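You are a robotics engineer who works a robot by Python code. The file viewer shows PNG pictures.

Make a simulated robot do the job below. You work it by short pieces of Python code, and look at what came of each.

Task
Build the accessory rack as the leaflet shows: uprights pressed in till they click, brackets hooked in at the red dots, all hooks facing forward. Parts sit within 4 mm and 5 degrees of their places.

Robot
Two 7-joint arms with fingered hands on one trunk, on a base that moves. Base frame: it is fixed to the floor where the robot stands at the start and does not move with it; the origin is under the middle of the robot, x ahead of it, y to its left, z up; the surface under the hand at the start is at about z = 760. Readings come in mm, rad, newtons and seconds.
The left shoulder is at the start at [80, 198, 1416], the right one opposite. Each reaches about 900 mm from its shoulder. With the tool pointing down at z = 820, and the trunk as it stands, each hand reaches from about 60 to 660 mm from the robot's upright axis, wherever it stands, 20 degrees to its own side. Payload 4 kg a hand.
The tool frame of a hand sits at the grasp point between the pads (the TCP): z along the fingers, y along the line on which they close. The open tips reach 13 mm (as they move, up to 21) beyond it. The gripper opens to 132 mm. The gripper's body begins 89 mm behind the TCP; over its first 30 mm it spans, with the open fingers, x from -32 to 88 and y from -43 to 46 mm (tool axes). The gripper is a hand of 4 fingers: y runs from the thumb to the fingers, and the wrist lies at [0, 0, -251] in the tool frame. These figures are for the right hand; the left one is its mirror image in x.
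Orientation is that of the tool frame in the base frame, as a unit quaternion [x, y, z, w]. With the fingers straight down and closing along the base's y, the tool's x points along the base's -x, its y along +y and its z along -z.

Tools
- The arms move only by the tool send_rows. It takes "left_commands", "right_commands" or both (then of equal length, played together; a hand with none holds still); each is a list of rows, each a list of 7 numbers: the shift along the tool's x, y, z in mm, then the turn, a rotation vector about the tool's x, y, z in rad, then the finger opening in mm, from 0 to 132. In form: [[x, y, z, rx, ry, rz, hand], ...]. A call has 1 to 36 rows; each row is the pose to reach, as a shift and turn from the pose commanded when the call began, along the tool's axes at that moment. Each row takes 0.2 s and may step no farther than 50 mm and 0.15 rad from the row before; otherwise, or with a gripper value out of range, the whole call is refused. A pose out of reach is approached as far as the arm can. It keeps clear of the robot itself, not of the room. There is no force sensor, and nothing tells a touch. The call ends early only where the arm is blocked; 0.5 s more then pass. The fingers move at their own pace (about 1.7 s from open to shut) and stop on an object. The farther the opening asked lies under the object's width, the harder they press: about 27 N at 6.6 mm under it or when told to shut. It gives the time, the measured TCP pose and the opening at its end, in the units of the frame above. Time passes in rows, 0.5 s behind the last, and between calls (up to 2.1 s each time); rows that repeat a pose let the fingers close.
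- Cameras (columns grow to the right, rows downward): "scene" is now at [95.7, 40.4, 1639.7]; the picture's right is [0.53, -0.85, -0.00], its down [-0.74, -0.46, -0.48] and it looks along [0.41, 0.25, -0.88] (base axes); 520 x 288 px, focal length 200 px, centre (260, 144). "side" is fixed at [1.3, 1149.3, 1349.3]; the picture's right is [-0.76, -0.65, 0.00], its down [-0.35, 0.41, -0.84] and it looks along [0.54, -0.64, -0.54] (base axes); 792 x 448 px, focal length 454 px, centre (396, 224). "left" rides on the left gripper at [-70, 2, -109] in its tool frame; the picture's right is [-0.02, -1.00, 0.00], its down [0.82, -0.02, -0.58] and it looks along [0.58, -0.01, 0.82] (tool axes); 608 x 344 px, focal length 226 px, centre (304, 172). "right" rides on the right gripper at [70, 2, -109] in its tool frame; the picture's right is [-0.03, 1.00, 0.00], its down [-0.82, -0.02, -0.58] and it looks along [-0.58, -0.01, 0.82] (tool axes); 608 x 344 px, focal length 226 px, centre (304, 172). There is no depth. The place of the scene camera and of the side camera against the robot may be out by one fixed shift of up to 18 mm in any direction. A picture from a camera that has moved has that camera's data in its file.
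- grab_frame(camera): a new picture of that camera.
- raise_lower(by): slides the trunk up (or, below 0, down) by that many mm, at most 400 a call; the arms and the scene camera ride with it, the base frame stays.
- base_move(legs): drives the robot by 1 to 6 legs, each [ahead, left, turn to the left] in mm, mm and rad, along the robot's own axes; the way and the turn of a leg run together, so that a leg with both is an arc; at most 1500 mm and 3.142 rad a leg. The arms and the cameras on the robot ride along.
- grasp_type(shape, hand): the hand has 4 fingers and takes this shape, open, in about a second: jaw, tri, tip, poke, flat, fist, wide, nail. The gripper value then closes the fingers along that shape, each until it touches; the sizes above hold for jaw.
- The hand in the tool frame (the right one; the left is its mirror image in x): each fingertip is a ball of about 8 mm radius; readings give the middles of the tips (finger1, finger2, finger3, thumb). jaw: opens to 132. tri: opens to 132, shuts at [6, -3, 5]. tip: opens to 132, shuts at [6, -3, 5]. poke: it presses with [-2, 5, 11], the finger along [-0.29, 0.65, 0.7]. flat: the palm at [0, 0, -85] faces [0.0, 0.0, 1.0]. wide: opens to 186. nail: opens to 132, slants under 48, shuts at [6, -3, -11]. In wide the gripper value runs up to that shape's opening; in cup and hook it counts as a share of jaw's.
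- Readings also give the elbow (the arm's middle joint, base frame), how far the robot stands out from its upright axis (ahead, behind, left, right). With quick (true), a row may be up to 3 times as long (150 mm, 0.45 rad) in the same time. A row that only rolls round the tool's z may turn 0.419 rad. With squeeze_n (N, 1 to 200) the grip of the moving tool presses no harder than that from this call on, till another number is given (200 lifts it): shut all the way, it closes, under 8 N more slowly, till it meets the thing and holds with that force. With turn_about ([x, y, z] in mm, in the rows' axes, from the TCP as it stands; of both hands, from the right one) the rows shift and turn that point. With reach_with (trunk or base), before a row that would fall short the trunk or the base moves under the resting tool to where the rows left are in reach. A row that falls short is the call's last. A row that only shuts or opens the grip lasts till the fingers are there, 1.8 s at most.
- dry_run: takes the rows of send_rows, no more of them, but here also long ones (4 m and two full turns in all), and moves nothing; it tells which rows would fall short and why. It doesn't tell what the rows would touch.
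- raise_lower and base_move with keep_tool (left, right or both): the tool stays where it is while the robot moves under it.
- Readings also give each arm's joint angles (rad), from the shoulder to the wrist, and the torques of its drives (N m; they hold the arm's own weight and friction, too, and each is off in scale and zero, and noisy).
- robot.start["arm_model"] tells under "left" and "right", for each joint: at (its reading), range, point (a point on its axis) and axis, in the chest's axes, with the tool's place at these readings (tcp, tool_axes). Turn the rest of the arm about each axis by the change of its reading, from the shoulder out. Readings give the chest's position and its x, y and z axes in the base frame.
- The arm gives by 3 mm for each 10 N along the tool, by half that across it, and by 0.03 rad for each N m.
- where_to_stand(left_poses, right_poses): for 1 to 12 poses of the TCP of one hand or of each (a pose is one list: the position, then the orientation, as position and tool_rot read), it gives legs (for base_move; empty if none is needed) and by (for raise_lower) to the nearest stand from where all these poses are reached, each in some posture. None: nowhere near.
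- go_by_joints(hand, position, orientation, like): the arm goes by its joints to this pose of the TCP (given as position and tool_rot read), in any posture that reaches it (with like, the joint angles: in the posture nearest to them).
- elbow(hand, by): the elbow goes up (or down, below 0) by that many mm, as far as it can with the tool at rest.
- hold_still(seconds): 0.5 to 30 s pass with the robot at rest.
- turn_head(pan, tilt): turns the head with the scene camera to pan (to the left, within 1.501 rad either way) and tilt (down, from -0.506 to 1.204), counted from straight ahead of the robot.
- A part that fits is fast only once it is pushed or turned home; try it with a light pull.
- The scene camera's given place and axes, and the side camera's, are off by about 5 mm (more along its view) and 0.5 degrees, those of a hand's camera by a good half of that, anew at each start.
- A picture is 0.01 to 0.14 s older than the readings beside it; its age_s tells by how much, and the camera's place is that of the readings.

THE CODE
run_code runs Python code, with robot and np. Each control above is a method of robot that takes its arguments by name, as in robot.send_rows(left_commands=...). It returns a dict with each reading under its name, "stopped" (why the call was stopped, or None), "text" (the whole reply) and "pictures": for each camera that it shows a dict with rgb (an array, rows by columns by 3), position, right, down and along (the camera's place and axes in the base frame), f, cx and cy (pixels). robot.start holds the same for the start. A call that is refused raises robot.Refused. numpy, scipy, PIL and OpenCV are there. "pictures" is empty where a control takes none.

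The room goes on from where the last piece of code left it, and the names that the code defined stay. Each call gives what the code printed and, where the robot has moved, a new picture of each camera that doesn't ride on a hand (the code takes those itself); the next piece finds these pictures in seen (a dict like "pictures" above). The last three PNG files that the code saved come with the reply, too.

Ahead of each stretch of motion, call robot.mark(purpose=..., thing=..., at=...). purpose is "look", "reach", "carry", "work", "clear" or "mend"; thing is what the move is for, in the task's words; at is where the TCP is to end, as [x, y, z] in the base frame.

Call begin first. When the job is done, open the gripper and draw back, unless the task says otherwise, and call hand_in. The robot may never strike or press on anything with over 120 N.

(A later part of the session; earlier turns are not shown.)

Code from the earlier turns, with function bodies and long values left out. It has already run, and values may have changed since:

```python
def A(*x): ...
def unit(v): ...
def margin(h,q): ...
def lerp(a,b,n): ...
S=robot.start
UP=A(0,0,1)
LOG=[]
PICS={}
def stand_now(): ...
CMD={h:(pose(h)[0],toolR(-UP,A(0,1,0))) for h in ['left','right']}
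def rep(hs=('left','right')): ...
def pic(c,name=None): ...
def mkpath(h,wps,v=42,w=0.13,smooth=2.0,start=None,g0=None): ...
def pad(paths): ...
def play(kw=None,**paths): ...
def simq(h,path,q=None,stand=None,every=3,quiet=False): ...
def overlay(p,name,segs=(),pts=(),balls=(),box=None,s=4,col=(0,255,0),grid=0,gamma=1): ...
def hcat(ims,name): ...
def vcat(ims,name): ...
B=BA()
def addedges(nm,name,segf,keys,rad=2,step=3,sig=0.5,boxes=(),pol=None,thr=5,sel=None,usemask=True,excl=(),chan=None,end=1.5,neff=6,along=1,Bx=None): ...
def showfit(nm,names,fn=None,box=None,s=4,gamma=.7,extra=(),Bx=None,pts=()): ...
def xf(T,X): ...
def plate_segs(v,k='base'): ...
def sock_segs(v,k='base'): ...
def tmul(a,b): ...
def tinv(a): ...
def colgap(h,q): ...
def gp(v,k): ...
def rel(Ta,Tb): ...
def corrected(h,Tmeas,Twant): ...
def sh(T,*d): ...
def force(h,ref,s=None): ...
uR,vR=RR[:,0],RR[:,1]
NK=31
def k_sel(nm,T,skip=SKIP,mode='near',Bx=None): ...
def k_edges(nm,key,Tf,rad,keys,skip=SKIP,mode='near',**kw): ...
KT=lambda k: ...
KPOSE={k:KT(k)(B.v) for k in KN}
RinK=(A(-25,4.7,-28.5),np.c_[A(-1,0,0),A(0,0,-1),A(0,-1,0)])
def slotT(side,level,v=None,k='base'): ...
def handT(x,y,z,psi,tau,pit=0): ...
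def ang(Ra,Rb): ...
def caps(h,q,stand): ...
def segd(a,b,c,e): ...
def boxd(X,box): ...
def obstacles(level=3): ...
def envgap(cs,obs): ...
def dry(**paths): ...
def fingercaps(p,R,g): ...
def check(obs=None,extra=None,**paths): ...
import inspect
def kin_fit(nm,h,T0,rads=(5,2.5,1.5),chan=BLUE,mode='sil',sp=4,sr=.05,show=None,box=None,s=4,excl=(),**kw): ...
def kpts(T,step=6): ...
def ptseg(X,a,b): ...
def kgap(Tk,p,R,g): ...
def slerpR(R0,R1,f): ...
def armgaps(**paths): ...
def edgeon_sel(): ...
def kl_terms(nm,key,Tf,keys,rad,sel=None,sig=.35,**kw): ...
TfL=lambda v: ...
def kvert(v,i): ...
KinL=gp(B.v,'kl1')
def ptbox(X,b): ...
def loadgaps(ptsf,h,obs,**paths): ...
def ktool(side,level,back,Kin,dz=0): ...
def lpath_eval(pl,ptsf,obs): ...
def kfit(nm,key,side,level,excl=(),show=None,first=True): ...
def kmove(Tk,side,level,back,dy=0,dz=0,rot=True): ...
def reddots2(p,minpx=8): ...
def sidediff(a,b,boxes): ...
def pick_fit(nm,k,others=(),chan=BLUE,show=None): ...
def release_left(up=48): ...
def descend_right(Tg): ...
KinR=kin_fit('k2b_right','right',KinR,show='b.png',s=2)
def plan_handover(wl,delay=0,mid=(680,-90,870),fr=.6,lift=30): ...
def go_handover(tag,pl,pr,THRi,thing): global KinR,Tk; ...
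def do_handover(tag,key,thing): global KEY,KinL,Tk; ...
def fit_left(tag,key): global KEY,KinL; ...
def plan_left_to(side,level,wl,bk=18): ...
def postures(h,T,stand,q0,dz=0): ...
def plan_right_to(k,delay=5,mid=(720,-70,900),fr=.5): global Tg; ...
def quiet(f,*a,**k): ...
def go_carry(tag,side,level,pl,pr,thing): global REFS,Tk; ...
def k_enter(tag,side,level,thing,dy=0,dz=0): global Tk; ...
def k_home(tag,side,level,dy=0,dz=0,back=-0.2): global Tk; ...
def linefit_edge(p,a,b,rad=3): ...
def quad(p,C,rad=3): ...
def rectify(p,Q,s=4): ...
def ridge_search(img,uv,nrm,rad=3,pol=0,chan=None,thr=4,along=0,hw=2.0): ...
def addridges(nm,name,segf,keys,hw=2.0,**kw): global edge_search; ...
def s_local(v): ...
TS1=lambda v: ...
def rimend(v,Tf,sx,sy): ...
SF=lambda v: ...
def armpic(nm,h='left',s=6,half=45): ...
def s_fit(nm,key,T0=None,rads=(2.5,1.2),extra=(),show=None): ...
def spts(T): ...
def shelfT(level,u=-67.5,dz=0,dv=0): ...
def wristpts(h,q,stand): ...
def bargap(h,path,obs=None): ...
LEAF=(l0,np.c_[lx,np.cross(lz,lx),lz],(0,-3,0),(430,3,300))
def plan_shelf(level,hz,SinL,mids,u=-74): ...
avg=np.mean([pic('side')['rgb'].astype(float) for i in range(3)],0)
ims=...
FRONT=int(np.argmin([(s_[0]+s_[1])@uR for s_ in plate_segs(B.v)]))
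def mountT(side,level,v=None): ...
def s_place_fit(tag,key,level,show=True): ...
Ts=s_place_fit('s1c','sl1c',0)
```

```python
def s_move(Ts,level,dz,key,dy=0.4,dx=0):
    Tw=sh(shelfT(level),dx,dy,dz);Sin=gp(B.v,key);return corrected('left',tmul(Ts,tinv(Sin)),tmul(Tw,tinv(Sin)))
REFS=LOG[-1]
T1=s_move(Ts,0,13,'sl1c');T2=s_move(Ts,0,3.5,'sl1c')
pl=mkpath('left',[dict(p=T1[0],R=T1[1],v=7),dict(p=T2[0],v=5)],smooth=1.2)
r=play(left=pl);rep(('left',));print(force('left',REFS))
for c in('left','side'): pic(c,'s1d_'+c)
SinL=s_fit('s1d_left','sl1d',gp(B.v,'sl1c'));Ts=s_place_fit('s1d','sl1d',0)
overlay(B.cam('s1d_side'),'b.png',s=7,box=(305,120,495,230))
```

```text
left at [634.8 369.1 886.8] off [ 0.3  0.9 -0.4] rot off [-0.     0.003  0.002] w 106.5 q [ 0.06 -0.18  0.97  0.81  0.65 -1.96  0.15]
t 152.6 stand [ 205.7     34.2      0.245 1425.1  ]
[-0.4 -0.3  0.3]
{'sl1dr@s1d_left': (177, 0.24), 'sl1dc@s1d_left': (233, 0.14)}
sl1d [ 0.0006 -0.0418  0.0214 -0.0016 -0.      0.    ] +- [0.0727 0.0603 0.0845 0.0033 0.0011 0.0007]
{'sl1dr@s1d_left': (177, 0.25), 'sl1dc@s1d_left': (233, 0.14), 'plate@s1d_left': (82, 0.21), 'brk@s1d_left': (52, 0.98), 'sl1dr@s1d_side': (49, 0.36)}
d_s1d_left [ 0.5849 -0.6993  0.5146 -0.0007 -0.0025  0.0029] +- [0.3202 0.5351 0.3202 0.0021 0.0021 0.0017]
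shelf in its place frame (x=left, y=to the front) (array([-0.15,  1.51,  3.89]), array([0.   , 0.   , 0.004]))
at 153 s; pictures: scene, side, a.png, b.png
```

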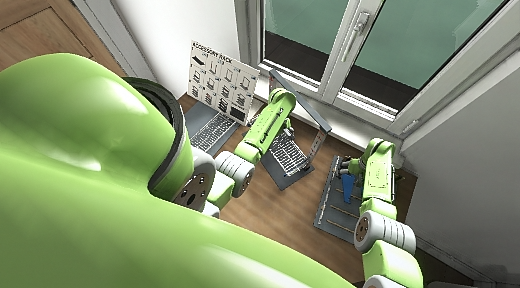

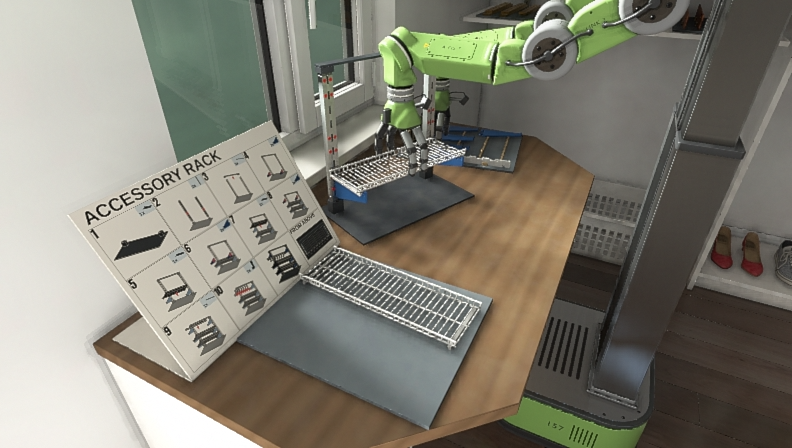

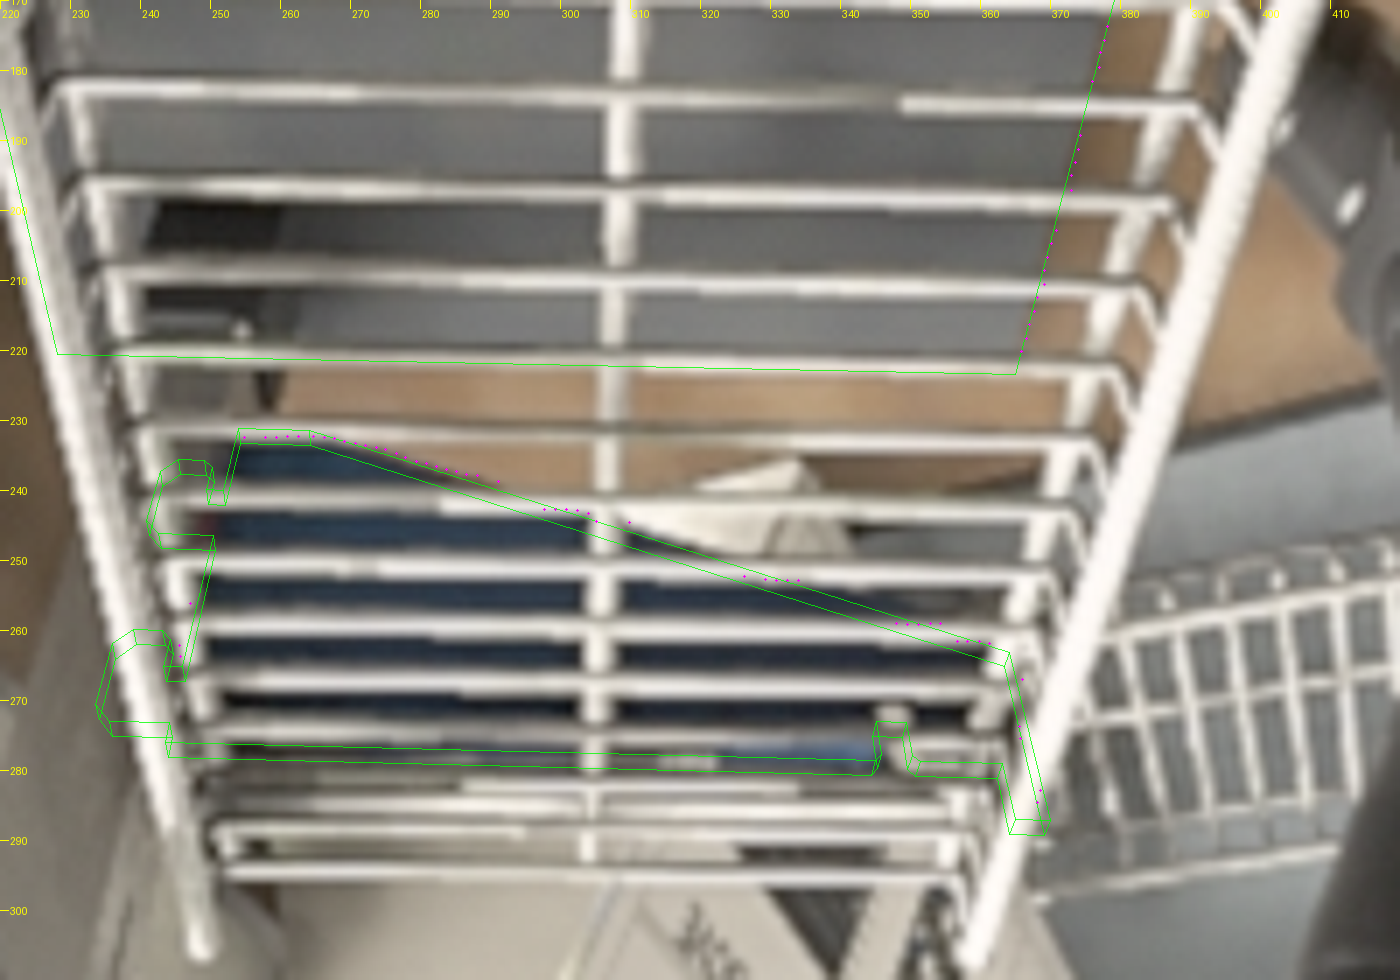

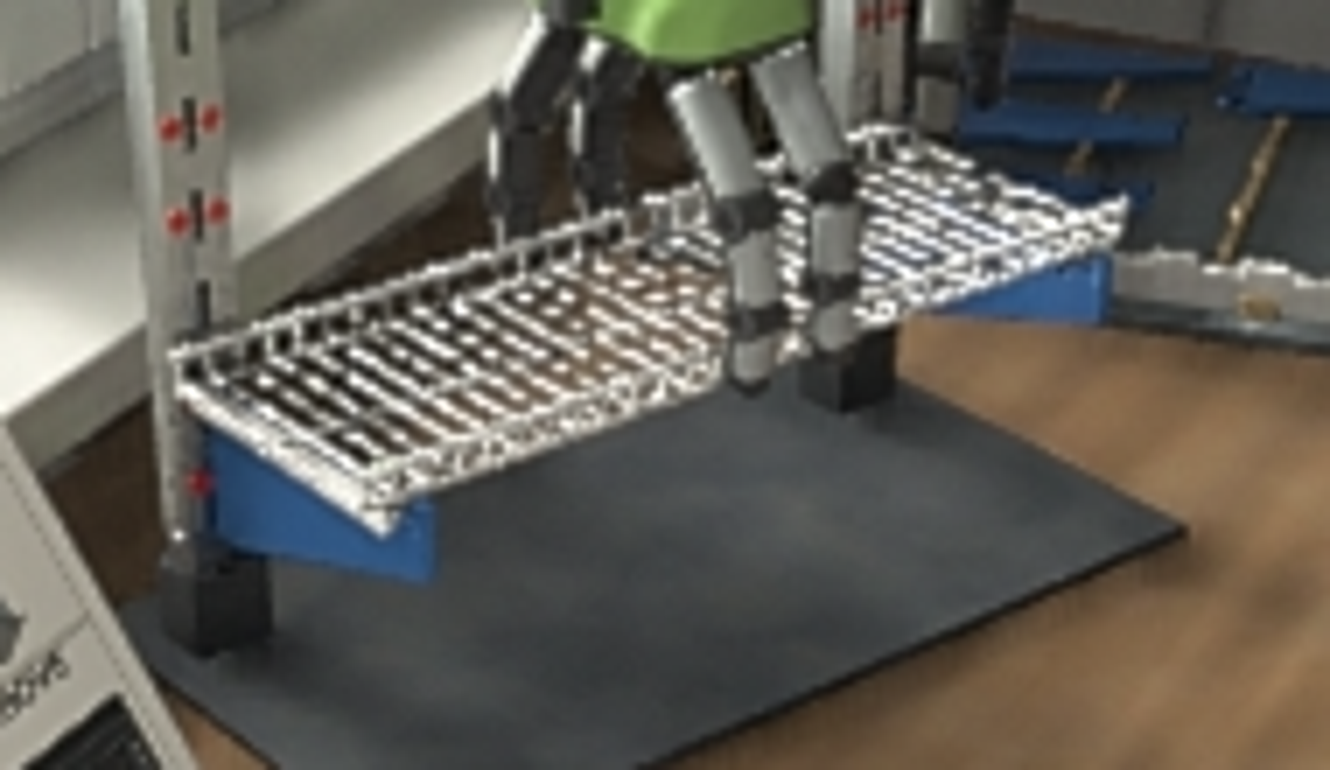

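```python
T2=s_move(Ts,0,-1.2,'sl1d',dy=.4)
pl=[(*lerp(CMD['left'],T2,.55)[:2],60)] if False else [(CMD['left'][0]*.45+T2[0]*.55,T2[1],60),(*T2,60)]
r=play(left=pl);rep(('left',));print(force('left',REFS))
for c in('left','side'): pic(c,'s1e_'+c)
SinL=s_fit('s1e_left','sl1e',gp(B.v,'sl1d'));Ts=s_place_fit('s1e','sl1e',0)
overlay(B.cam('s1e_side'),'b.png',s=7,box=(305,120,495,230))
```

```text
left at [636.3 369.3 883.8] off [0.7 1.1 1.7] rot off [ 0.001 -0.001  0.001] w 106.6 q [ 0.06 -0.18  0.96  0.81  0.64 -1.94  0.13]
t 153.5 stand [ 204.3     34.3      0.245 1425.2  ]
[-0.4  0.3  4.2]
{'sl1er@s1e_left': (176, 0.25), 'sl1ec@s1e_left': (233, 0.15)}
sl1e [ 0.0433  0.0481 -0.0491 -0.0044 -0.0024 -0.    ] +- [0.0729 0.0602 0.0848 0.0033 0.0011 0.0007]
{'sl1er@s1e_left': (176, 0.25), 'sl1ec@s1e_left': (233, 0.15), 'plate@s1e_left': (81, 0.24), 'brk@s1e_left': (68, 0.58), 'sl1er@s1e_side': (53, 0.41)}
d_s1e_left [ 1.1343  0.7007 -0.2052 -0.0001 -0.0002  0.0008] +- [0.2872 0.4432 0.3076 0.002  0.0019 0.0015]
shelf in its place frame (x=left, y=to the front) (array([ 0.96,  0.82, -0.04]), array([-0.004,  0.001, -0.004]))
at 153 s; pictures: scene, side, a.png, b.png
```

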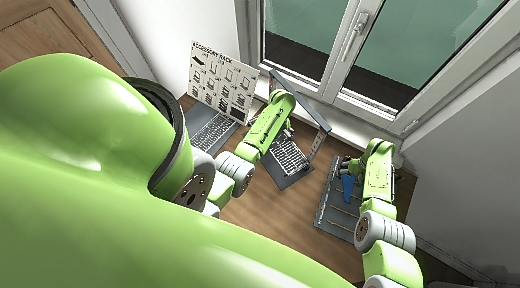

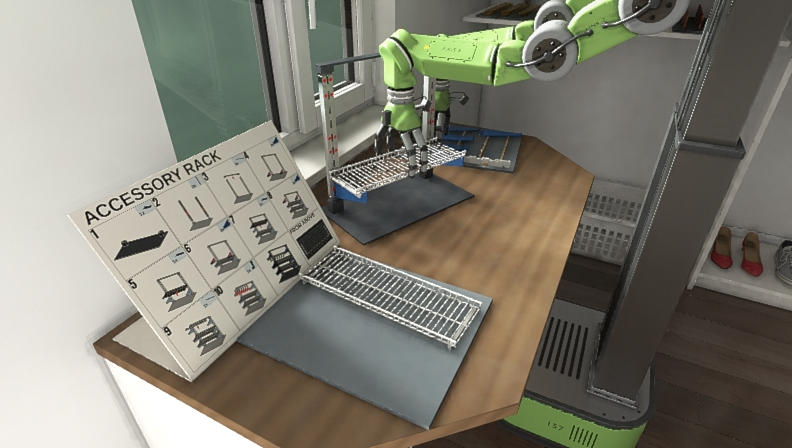

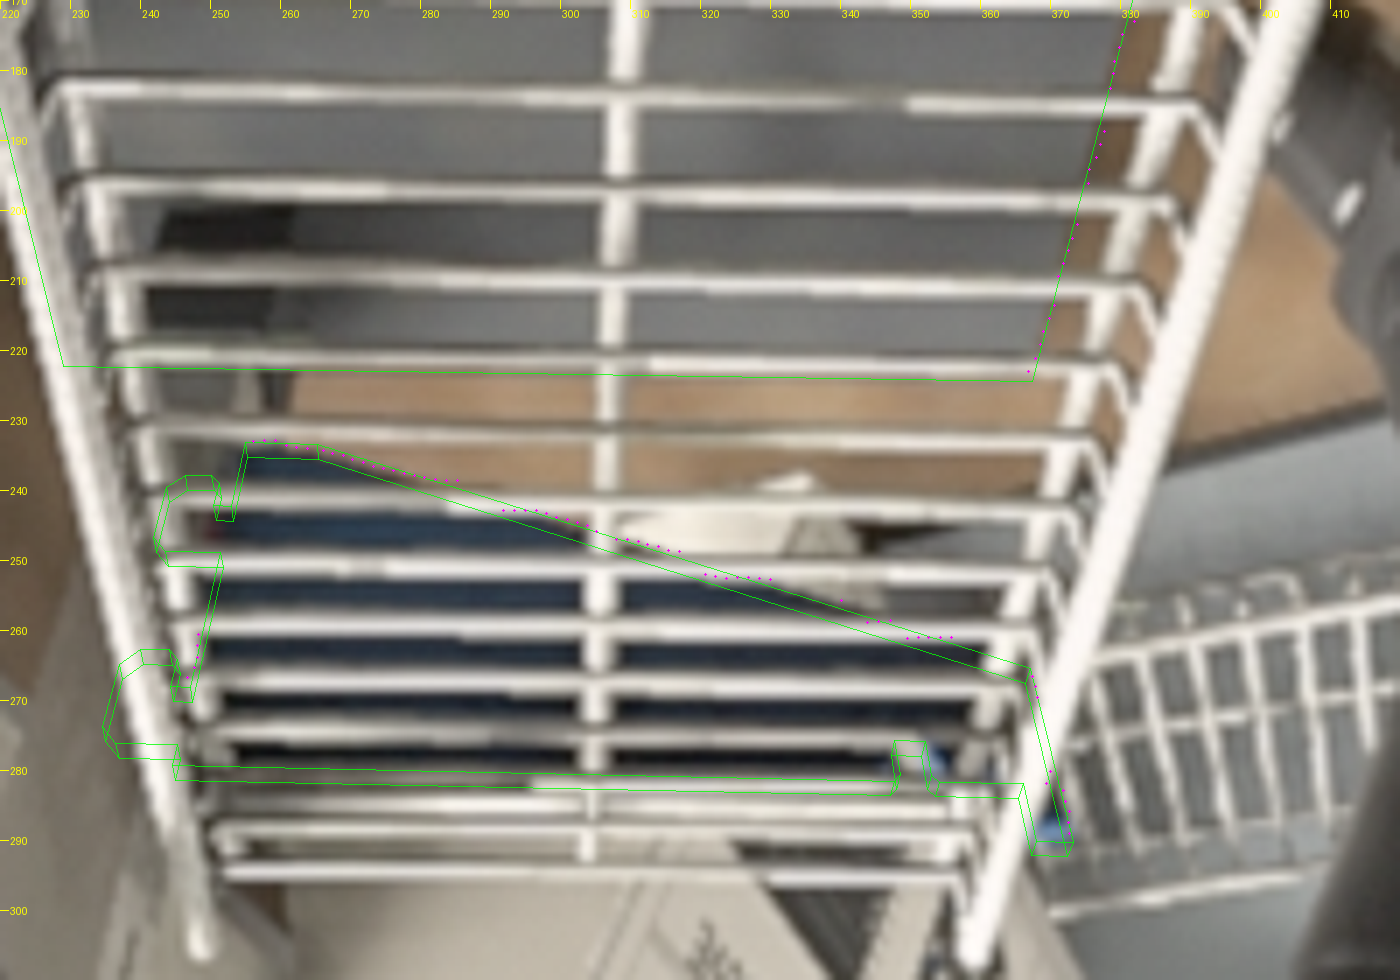

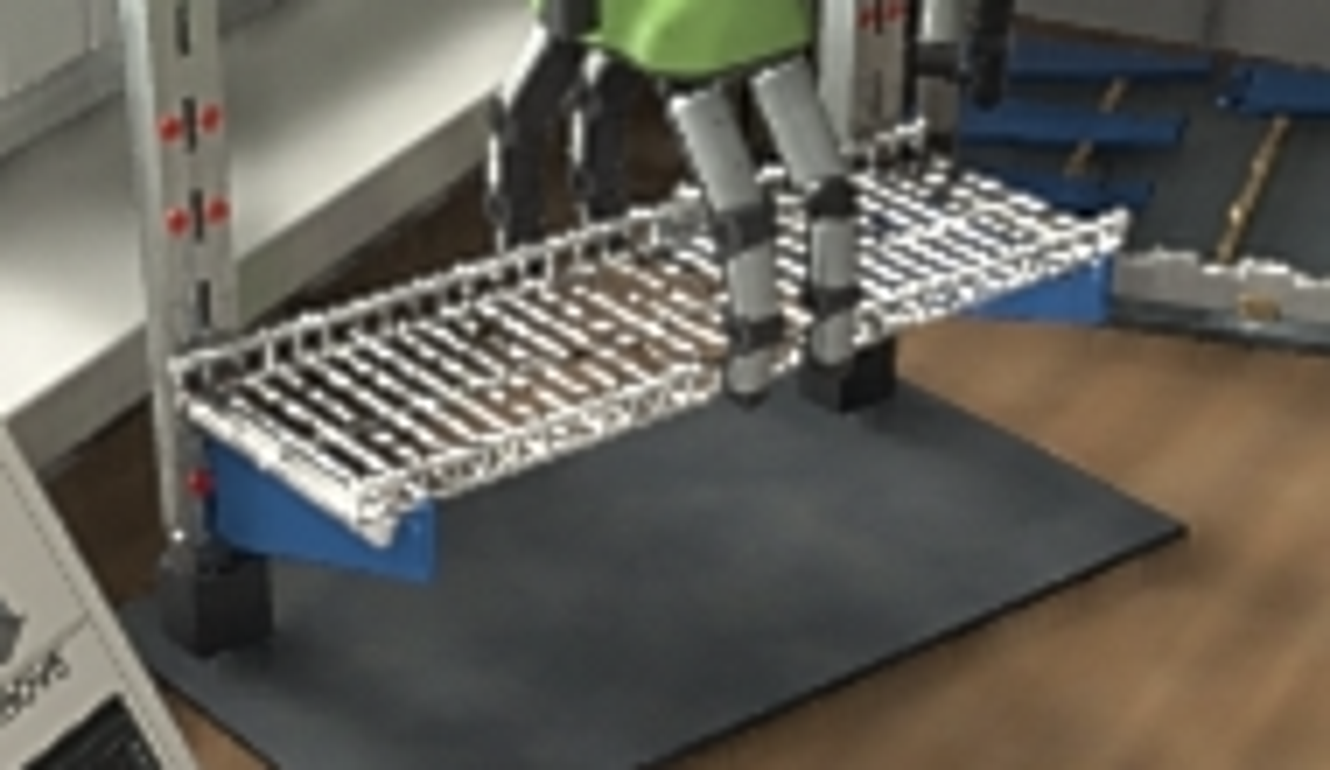

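```python
SHELF={0:Ts}
pic('right','k3a_right');Tg=tmul(KPOSE['farL'],RinK)
Tg2=pick_fit('k3a_right','farL',show='a.png');print(rel(Tg,Tg2))
T0=CMD['left'];T1=sh(T0,0,0,-36)
pl=[(*T0,130)]+mkpath('left',[dict(p=T1[0],R=T1[1],v=16)],smooth=1.2,g0=130);print(bargap('left',pl))
robot.mark(purpose='clear',thing='first wire shelf, set down',at=T1[0].tolist())
r=play(left=pl)
for c in('left','side'): pic(c,'s1f_'+c)
B.usepic('s1f_left');SinL=s_fit('s1f_left','sl1f',tmul(tinv(B.tool('s1f_left')),Ts));Ts=s_place_fit('s1f','sl1f',0,show=False);SHELF[0]=Ts
overlay(B.cam('s1f_side'),'b.png',s=7,box=(305,120,495,230))
```

```text
{'KfarL@k3a_right': (211, 0.29)}
d_k3a_right [-0.7899 -0.0437 -0.251  -0.0004 -0.0004 -0.002 ] +- [0.2136 0.162  0.2405 0.0028 0.0028 0.0015]
KfarL [797.8937  17.7156 777.7      0.3821] +- [0.0634 0.0995 3.     0.0011]
(array([ 0.53,  0.08, -0.36]), array([-0.003, -0.005,  0.003]))
[14, 14, 16, 19, 21]
{'sl1fr@s1f_left': (165, 0.25), 'sl1fc@s1f_left': (211, 0.13)}
sl1f [ 0.0871 -0.9547 -0.2299 -0.0098 -0.0001  0.0003] +- [0.0899 0.0662 0.132  0.0049 0.0015 0.001 ]
{'sl1fr@s1f_left': (165, 0.24), 'sl1fc@s1f_left': (211, 0.13), 'plate@s1f_left': (73, 0.33), 'brk@s1f_left': (62, 0.63), 'sl1fr@s1f_side': (58, 0.34)}
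d_s1f_left [ 0.2443  0.0321  0.2176  0.0007  0.0075 -0.0035] +- [0.3622 0.4905 0.3303 0.0021 0.0021 0.0016]
shelf in its place frame (x=left, y=to the front) (array([1.11, 1.84, 0.39]), array([-0.004,  0.003, -0.007]))
at 156 s; pictures: scene, side, a.png, b.png
```

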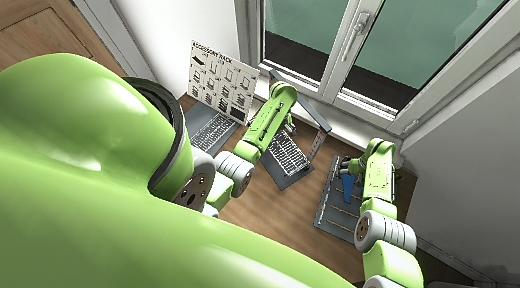

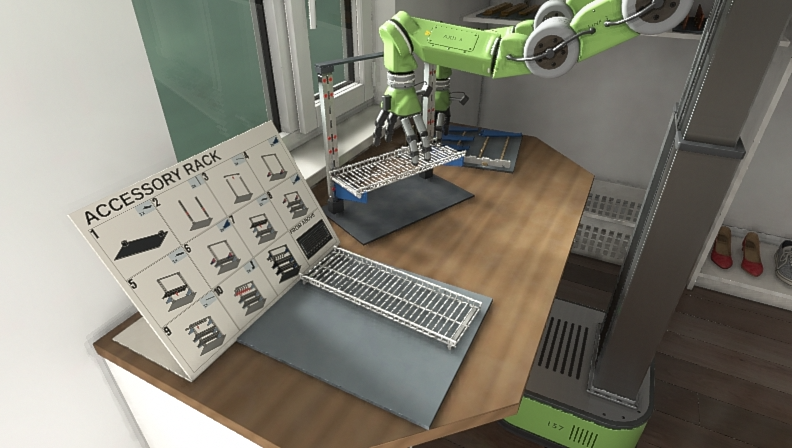

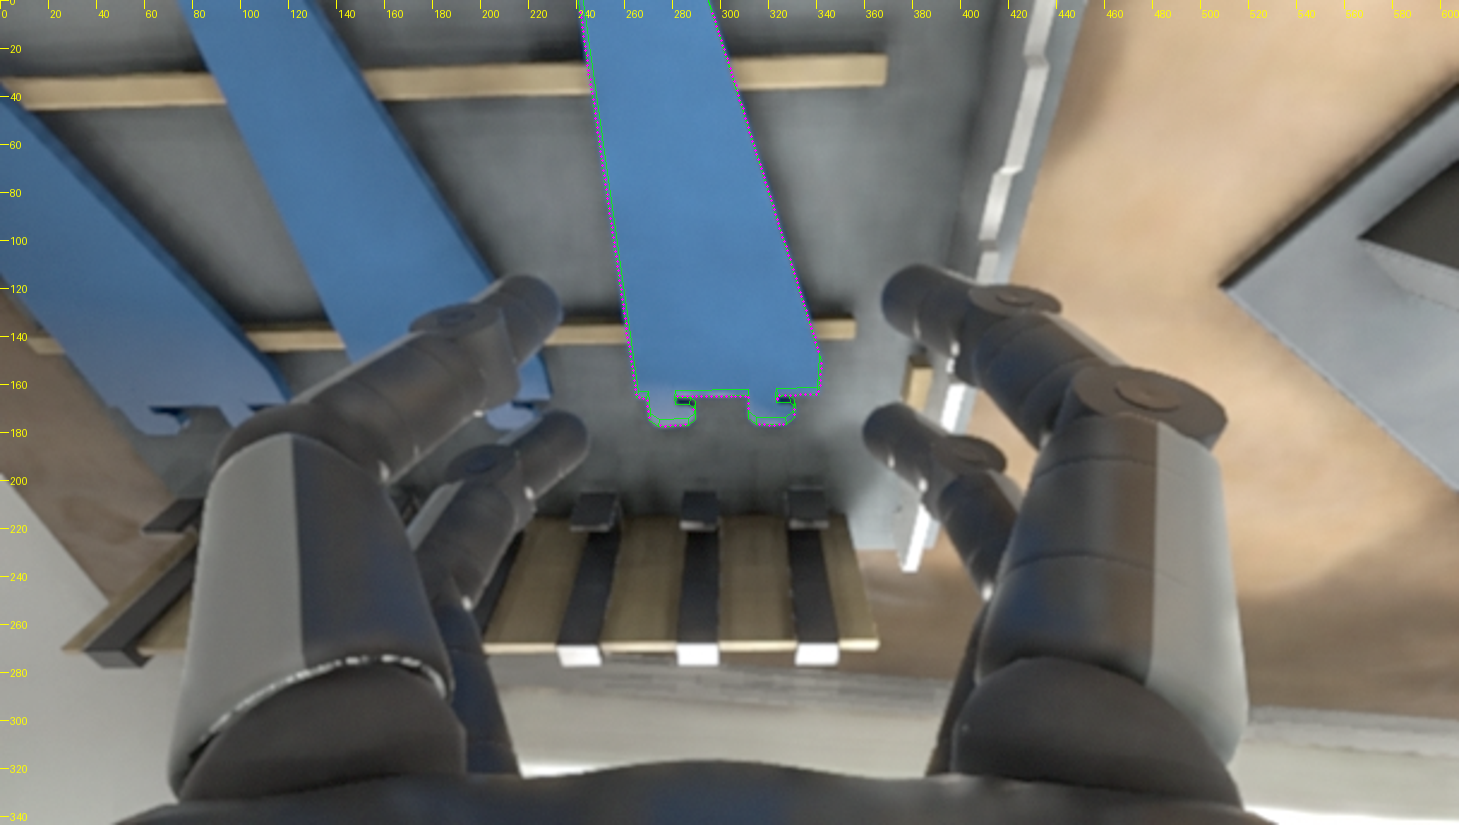

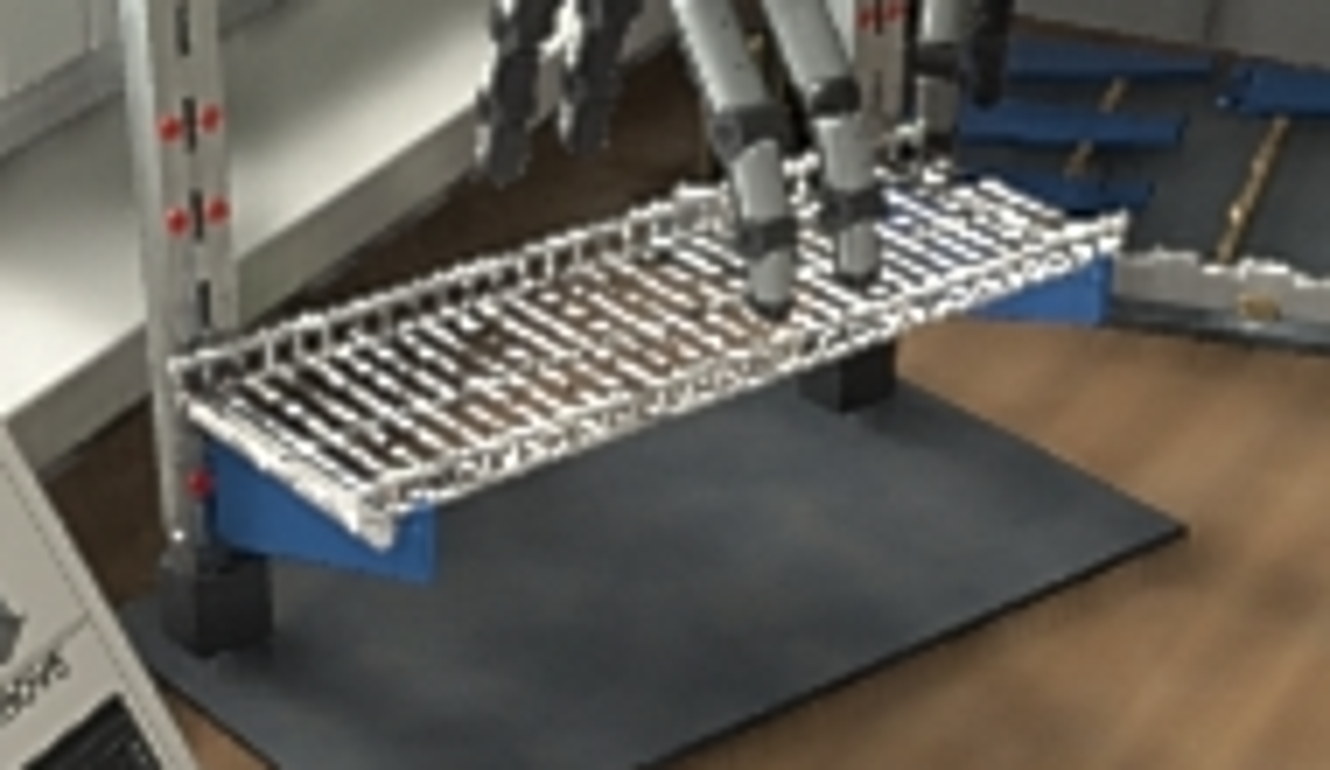

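```python
def do_pick(tag,Tg_,thing):
    global KinR
    robot.mark(purpose='reach',thing=thing,at=Tg_[0].tolist())
    r=play(right=descend_right(Tg_)+[(*Tg_,0)],kw=dict(squeeze_n=14));rep(('right',));print(S['right_fingertips'])
    pic('right',tag+'b_right');KinR=kin_fit(tag+'b_right','right',tinv(RinK),show='b.png',s=2);print(KinR[0])
do_pick('k3',Tg2,'third bracket')
h0=A(850,85,760);hx=unit(A(925,-130,760)-h0);HOLD=(h0,np.c_[hx,np.cross(UP,hx),UP],(-25,-30,0),(260,12,80))
OB=obstacles(1);OB.insert(3,LEAF);OB.insert(3,HOLD)
pl,pr,THRi,o,a=plan_handover([(600,345,965,.1),(565,170,1050,.6),(645,-30,1035,1)],delay=3,mid=(700,-70,880),lift=35);print(bargap('left',pl))
```

```text
right at [763.6  33.1 782.2] off [ 0.  -1.6  0.9] rot off [-0.002  0.002 -0.001] w 51.8 q [-0.13  0.29  0.41  0.57  2.7   1.51  1.13]
t 158.2 stand [ 204.4     34.5      0.245 1424.8  ]
[[17.7, 26.9, 5.1], [-18.3, 35.5, 5.1], [-18.5, -35.8, 4.4], [18.0, -35.0, 5.5]]
k3b_right n 200 rms 0.25 d [ 0.113  0.288  1.211 -0.005 -0.003  0.019] sd [0.216 0.071 0.235 0.005 0.007 0.002]
[-24.887 -28.212   5.911]
{'arms': (23, 18), 'left': {'col': 26, 'env': 12, 'fing': (5, 8), 'm': 0.33, 'q6': 2.07, 'q': [-0.96, 0.49, 0.73, 0.36, 0.51, -2.13, 1.17]}, 'right': {'col': 57, 'env': 50, 'fing': (38, 0), 'm': 0.16, 'q6': 1.39, 'q': [-0.9, -0.38, 0.51, 0.92, 1.0, 1.7, 1.55]}}
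dry 19 rows: every row is in reach
19 16 [227, 228, 222, 205, 181, 147, 109, 78, 62, 63, 55, 25, 36, 48, 64, 59, 40, 26, 23]
load-env [31, 31, 35, 45, 57, 71, 86, 102, 119, 132, 139, 141, 143, 145, 142, 137, 137, 137, 137]
load-arm [297, 291, 289, 296, 305, 305, 295, 280, 267, 250, 210, 156, 110, 84, 80, 76, 68, 65, 65]
[21, 21, 21, 28, 41, 39, 39, 40, 39, 45, 63, 85, 114, 149, 183, 211, 225, 232, 235]
at 158 s; pictures: scene, side, b.png
```

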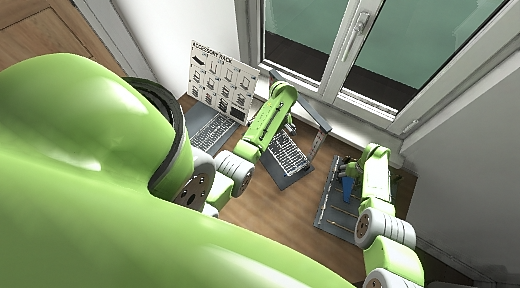

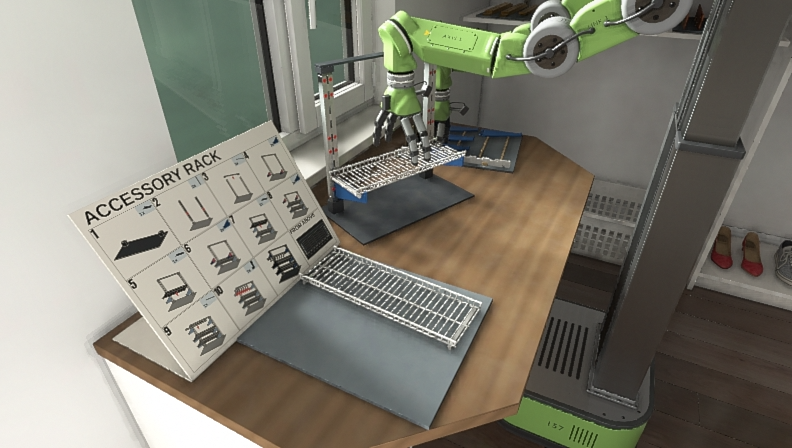

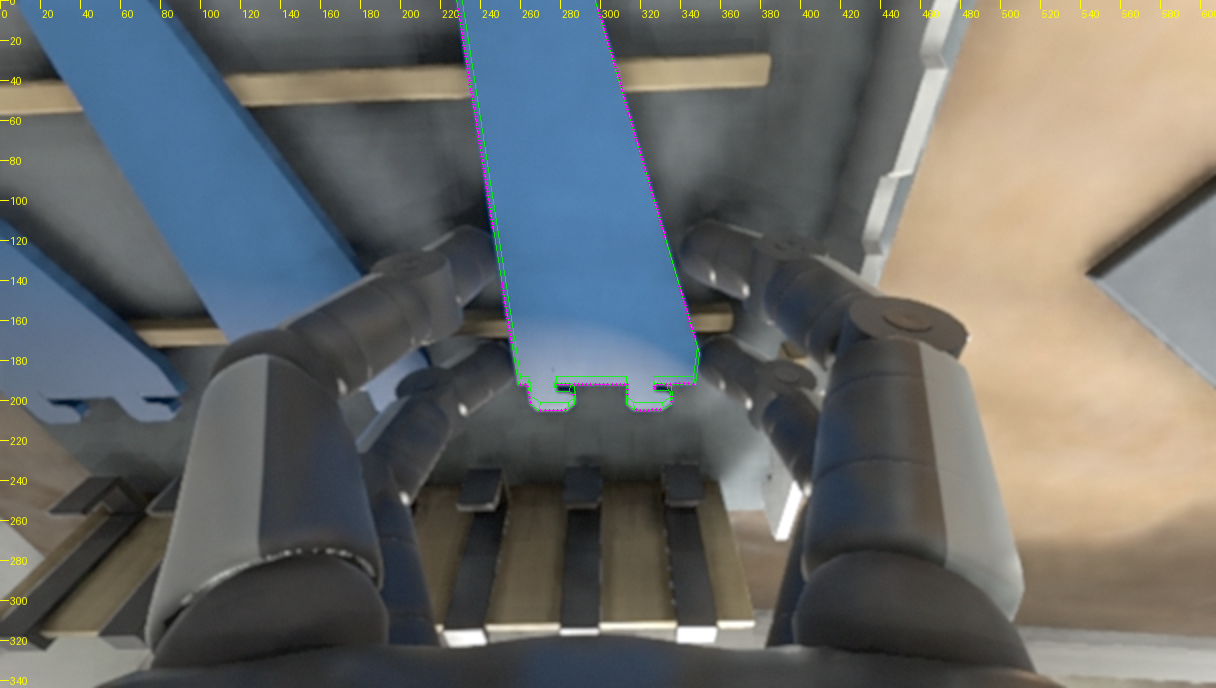

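```python
src=inspect.getsource(plan_handover).replace("R=slerpR(RL0,TLa[1],w[3])) for w in wl]","R=slerpR(RL0,TLa[1],w[3]),g=w[4] if len(w)>4 else 26) for w in wl]");exec(src);PH_SRC=src
pl,pr,THRi,o,a=plan_handover([(595,345,965,.1,85),(562,170,1050,.6,26),(645,-30,1035,1)],delay=4,mid=(700,-70,880),lift=35);print(bargap('left',pl))
if o['ok'] and o['arms'][0]>18 and o['left']['fing'][0]>10 and o['left']['col']>8 and a>12: r=go_handover('k3',pl,pr,THRi,'third bracket')
```

```text
{'arms': (29, 20), 'left': {'col': 22, 'env': 12, 'fing': (7, 0), 'm': 0.33, 'q6': 2.07, 'q': [-0.96, 0.49, 0.73, 0.36, 0.52, -2.13, 1.17]}, 'right': {'col': 57, 'env': 50, 'fing': (38, 0), 'm': 0.16, 'q6': 1.39, 'q': [-0.9, -0.38, 0.51, 0.92, 1.0, 1.7, 1.55]}}
dry 21 rows: every row is in reach
21 16 [227, 228, 222, 207, 191, 175, 162, 149, 129, 109, 96, 89, 77, 72, 63, 56, 57, 53, 40, 31, 29]
load-env [31, 31, 35, 45, 57, 71, 86, 102, 119, 132, 139, 141, 143, 145, 142, 137, 137, 137, 137, 137, 137]
load-arm [297, 291, 289, 296, 306, 318, 331, 337, 329, 309, 281, 242, 200, 153, 113, 91, 78, 64, 38, 21, 18]
[21, 21, 21, 21, 26, 38, 46, 44, 44, 43, 43, 45, 61, 82, 111, 145, 180, 209, 225, 232, 235]
at 158 s; pictures: scene, side
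```

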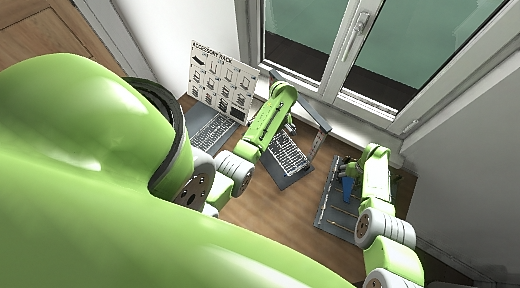

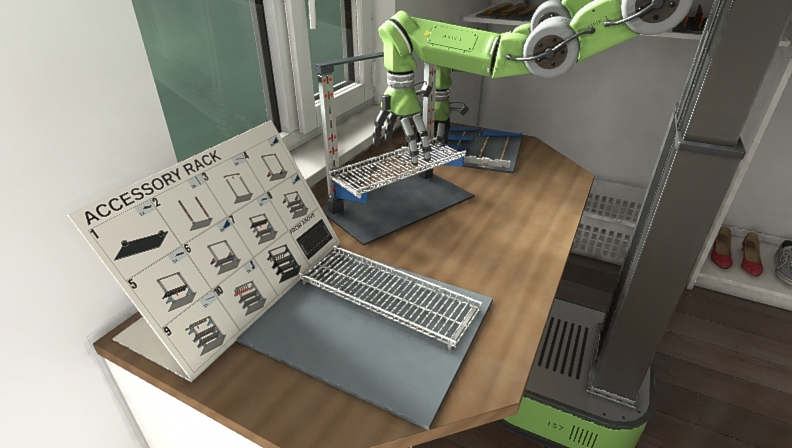

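```python
r=go_handover('k3',pl,pr,THRi,'third bracket')
```

```text
left at [661.5 -51.3 978. ] off [0.3 1.6 1.3] rot off [-0.003  0.    -0.001] w 26.5 q [-0.96  0.49  0.7   0.42  0.54 -2.17  1.18]
right at [671.8  15.3 918.8] off [-0.1 -1.9  1.3] rot off [0.002 0.006 0.001] w 48.1 q [-0.9  -0.4   0.56  0.91  1.    1.69  1.55]
t 163.1 stand [ 203.3     32.4      0.245 1423.2  ]
[[18.0, 23.1, 5.3], [-17.7, 33.9, 4.3], [-18.2, -34.2, 4.7], [18.2, -32.8, 4.7]]
k3c_right n 188 rms 0.3 d [ 0.223 -0.558 -2.308  0.013 -0.016  0.012] sd [0.23  0.081 0.231 0.005 0.007 0.002]
[-24.664 -28.77    3.603]
at 163 s; pictures: scene, side, a.png, b.png
```

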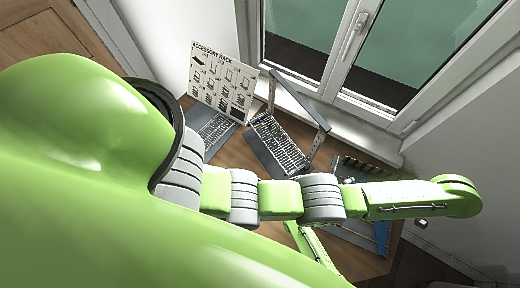

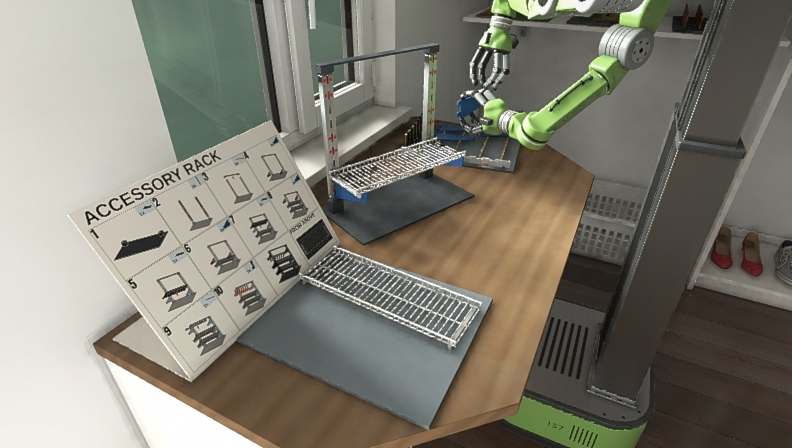

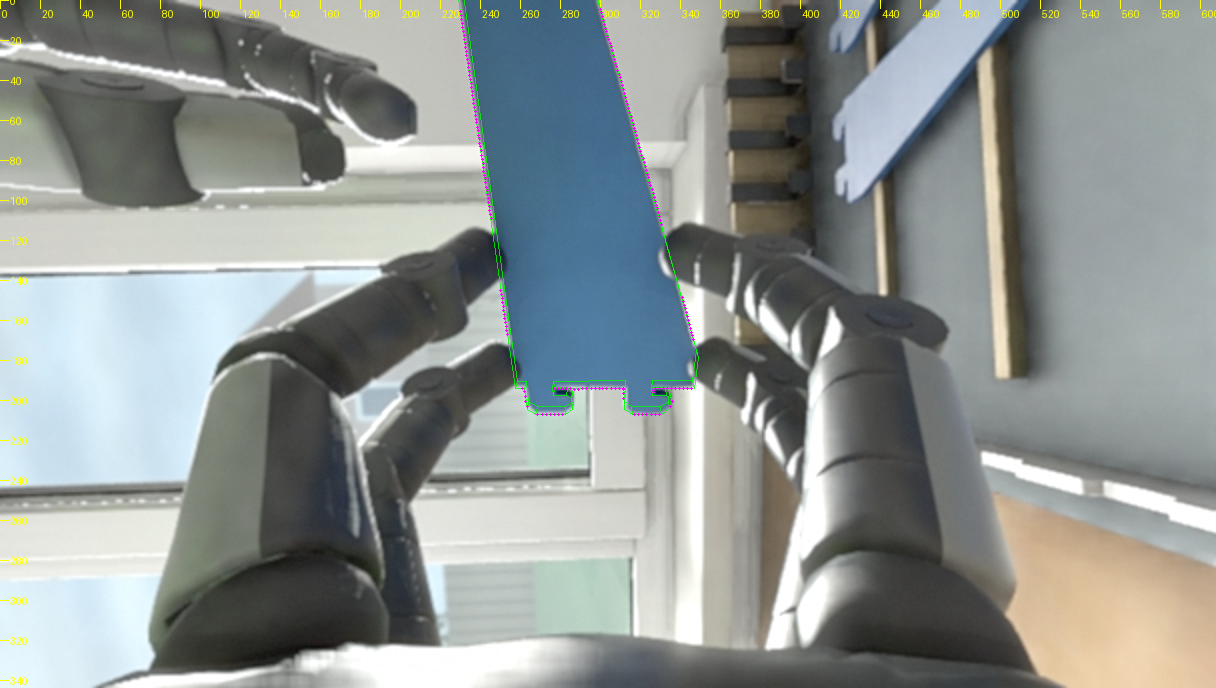

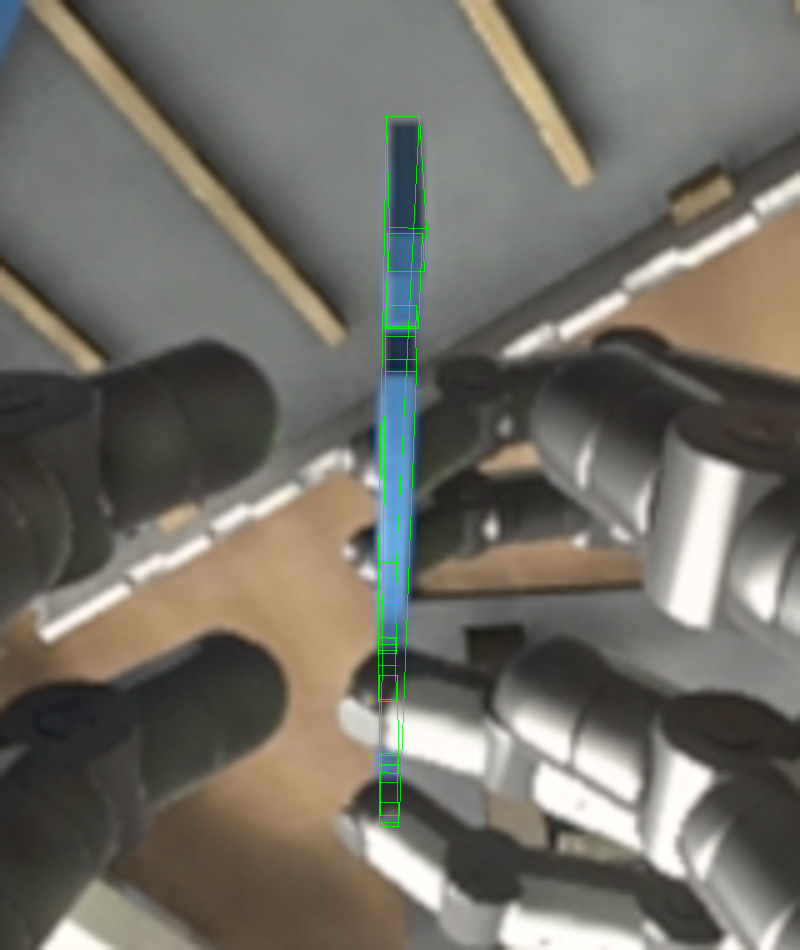

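```python
ok=do_handover('k3','kl3','third bracket');print(ok)
def search_right(pl,k,cands):
    out=[]
    for dl,mid,fr in cands:
        pr=plan_right_to(k,dl,mid,fr);ag=[x[0] for x in armgaps(left=pl,right=pr)]
        pp,n=pad(dict(left=pl,right=pr));st=stand_now();Q=[x[0] for x in simq('right',pp['right'],quiet=True)]
        la=[min(ptseg(kpts(tmul(pp['left'][i][:2],KinL)),p,q).min()-r for p,q,r in caps('right',Q[i],st)[0]+fingercaps(*pp['right'][i])) for i in range(5,n)]
        print(dl,mid,fr,'rows',len(pr),'arms',min(ag[5:]),'load',round(min(la)),'m',round(min(margin('right',q)[4:].min() for q in Q),2),'col',round(min(colgap('right',q) for q in Q)))
if ok:
    pl=plan_left_to(1,1,[(562,145,1050,.15),(622,360,1010,.6)],bk=20);print(lpath_eval(pl,lambda T:kpts(tmul(T,KinL)),OB),bargap('left',pl))
    search_right(pl,'nearR',[(7,(720,-90,890),.35),(7,(750,-100,890),.5),(7,(740,-70,890),.55),(8,(760,-80,890),.6)])
    search_right(pl,'farM',[(7,(720,-90,890),.35),(7,(750,-70,890),.5)])
```

```text
d_k3c_left [-0.481   0.0308 -0.2758  0.0003 -0.0006  0.0009] +- [0.4468 0.4621 0.5123 0.0017 0.0017 0.0016]
(array([-1.  , -0.32, -1.51]), array([-0.   ,  0.014, -0.006]))
[[-18.2, 6.8, 5.5], [18.6, 7.1, 4.7], [17.9, -5.8, 4.0], [-18.3, -6.2, 4.2]]
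left at [662.6 -43.1 937.9] off [0.5 0.2 0.5] rot off [ 0.    -0.003 -0.003] w 1.9 q [-0.95  0.5   0.6   0.43  0.45 -2.05  1.12]
right at [643.5  25.6 917.5] off [ 0.6  0.6 -0.8] rot off [-0.005  0.001  0.001] w 71.0 q [-1.03 -0.41  0.56  0.9   0.99  1.85  1.48]
t 169.6 stand [ 203.5     32.2      0.245 1423.2  ]
{'kl3@k3e_right': (175, 0.43), 'kl3@k3e_left': (160, 0.9)}
kl3 [ 1.3127  1.1931 -0.1792  0.0154 -0.0079  0.0134] +- [0.1676 0.1071 0.3075 0.0037 0.0017 0.0013]
d_k3e_left [-0.8476  0.2323 -0.5137  0.0007 -0.0009  0.001 ] +- [0.4519 0.4451 0.4452 0.0015 0.0017 0.0017]
(array([ 1.22, -1.19,  0.51]), array([ 0.018,  0.008, -0.009]))
True
([104, 102, 101, 99, 98, 97, 96, 94, 90, 82, 71, 56, 39, 21, 21, 37, 53, 72, 88, 96, 98], [110, 136, 133, 118, 88, 59, 32, 39, 47, 51, 61, 73, 73, 65, 56, 46, 26, 16, 18, 11, 6]) [225, 222, 218, 204, 177, 149, 123, 102, 81, 57, 43, 43, 44, 48, 59, 75, 92, 106, 108, 100, 96]
7 (720, -90, 890) 0.35 rows 23 arms 40 load 34 m 0.24 col 0
7 (750, -100, 890) 0.5 rows 23 arms 40 load 34 m 0.25 col 6
7 (740, -70, 890) 0.55 rows 23 arms 40 load 34 m 0.25 col 6
8 (760, -80, 890) 0.6 rows 24 arms 40 load 34 m 0.25 col 10
7 (720, -90, 890) 0.35 rows 23 arms 40 load 34 m 0.19 col 43
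7 (750, -70, 890) 0.5 rows 23 arms 40 load 34 m 0.19 col 44
at 170 s; pictures: scene, side, a.png
```

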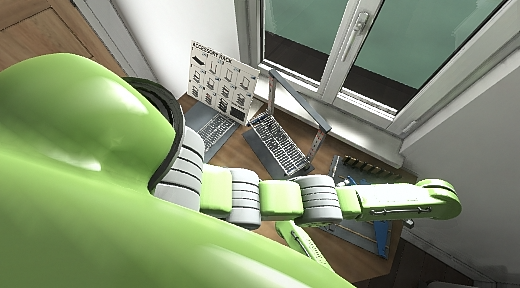

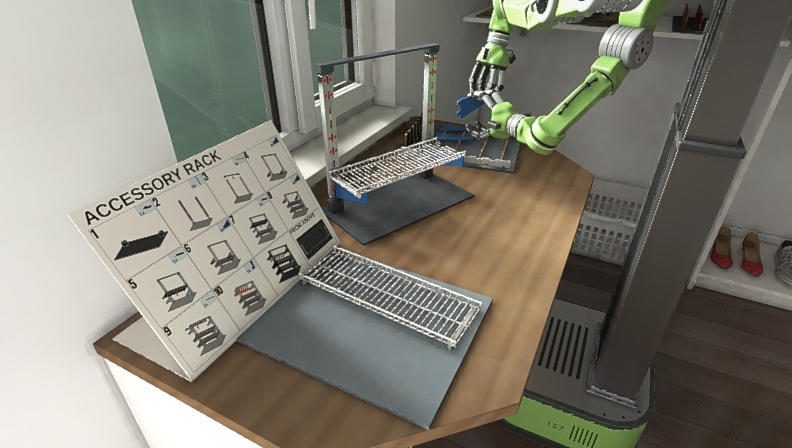

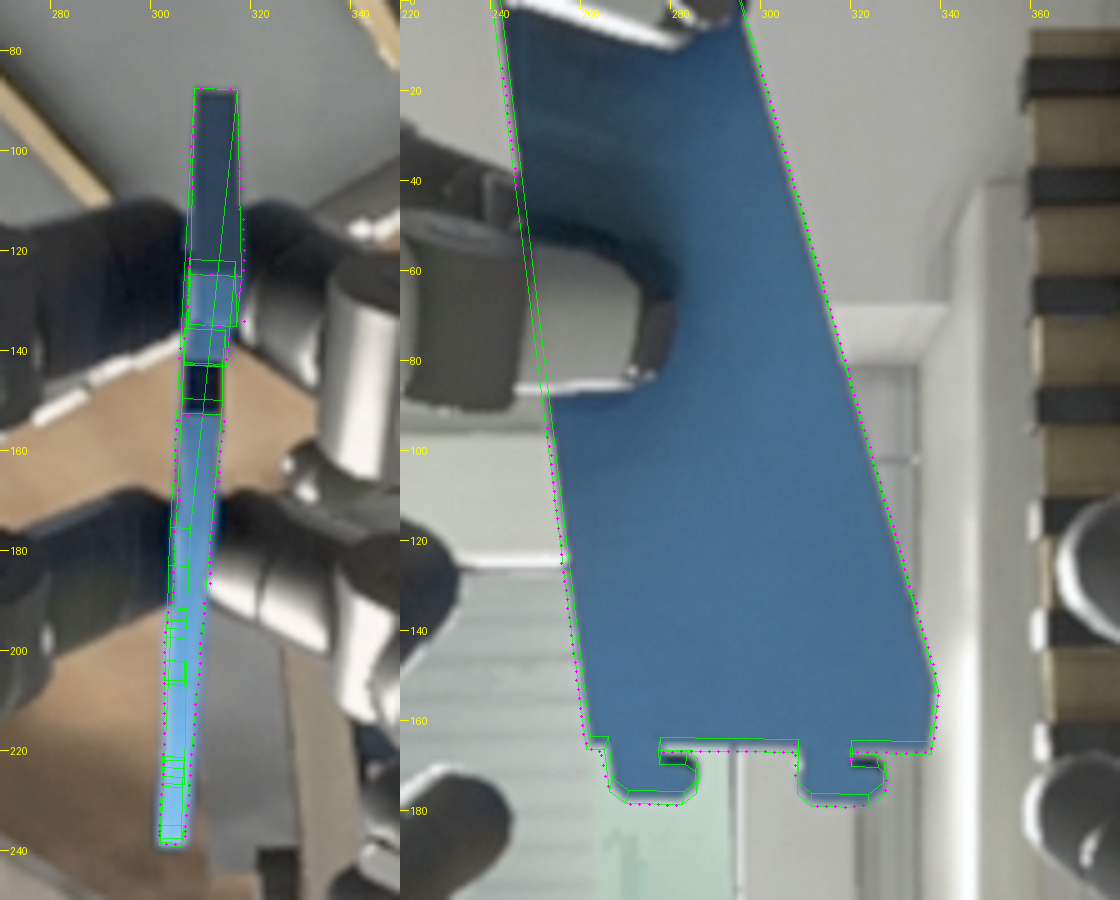

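```python
pr=plan_right_to('nearR',8,(768,-85,890),.62)
go_carry('k3',1,1,pl,pr,'third bracket to the middle dots of the left upright')
```

```text
{'arms': (12, 0), 'left': {'col': 21, 'env': 51, 'fing': (32, 10), 'm': 0.27, 'q6': 2.08, 'q': [0.51, 0.03, 0.66, 1.19, 0.97, -2.14, -1.73]}, 'right': {'col': 12, 'env': 84, 'fing': (98, 16), 'm': 0.25, 'q6': 1.42, 'q': [0.34, -0.32, 0.88, 0.89, 2.61, 1.73, 0.56]}}
dry 24 rows: every row is in reach
load-env [110, 136, 133, 118, 88, 59, 32, 39, 47, 51, 61, 73, 73, 65, 56, 46, 26, 16, 18, 11, 6, 6, 6, 6]
load-arm [23, 23, 20, 25, 28, 34, 46, 71, 93, 106, 126, 147, 187, 236, 294, 359, 432, 491, 540, 577, 599, 613, 617, 617]
left at [619.2 526.4 964.1] off [ 0.1 -0.9  0.4] rot off [ 0.002 -0.004  0.005] w 1.9 q [ 0.51  0.    0.7   1.17  0.97 -2.14 -1.73]
right at [ 689.1 -177.2  814.7] off [-0.7 -1.3  1.8] rot off [ 0.002  0.    -0.004] w 71.3 q [ 0.35 -0.33  0.87  0.91  2.61  1.75  0.55]
t 175.5 stand [ 203.8     34.3      0.245 1420.5  ]
{'UP+1@k3f_left': (60, 0.5), 'UP-1@k3f_left': (71, 0.61), 'dots-1@k3f_left': (4, 0.79), 'dots1@k3f_left': (8, 1.43), 'kl3@k3f_left': (133, 0.73)}
d_k3f_left [-0.8244 -0.1965  0.397  -0.0016 -0.0014  0.    ] +- [0.5231 0.1147 0.3421 0.0013 0.0018 0.0016]
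kl3 [ 1.2602  0.961  -0.1556  0.0145 -0.0093  0.0107] +- [0.0661 0.0732 0.0654 0.003  0.0009 0.0011]
bracket in slot frame [-20.36   0.16   0.91] [ 0.001 -0.003  0.007] upper tab end [-9.33  0.25  0.94] lower [-9.25  0.28  0.94]
at 176 s; pictures: scene, side, a.png, b.png
```

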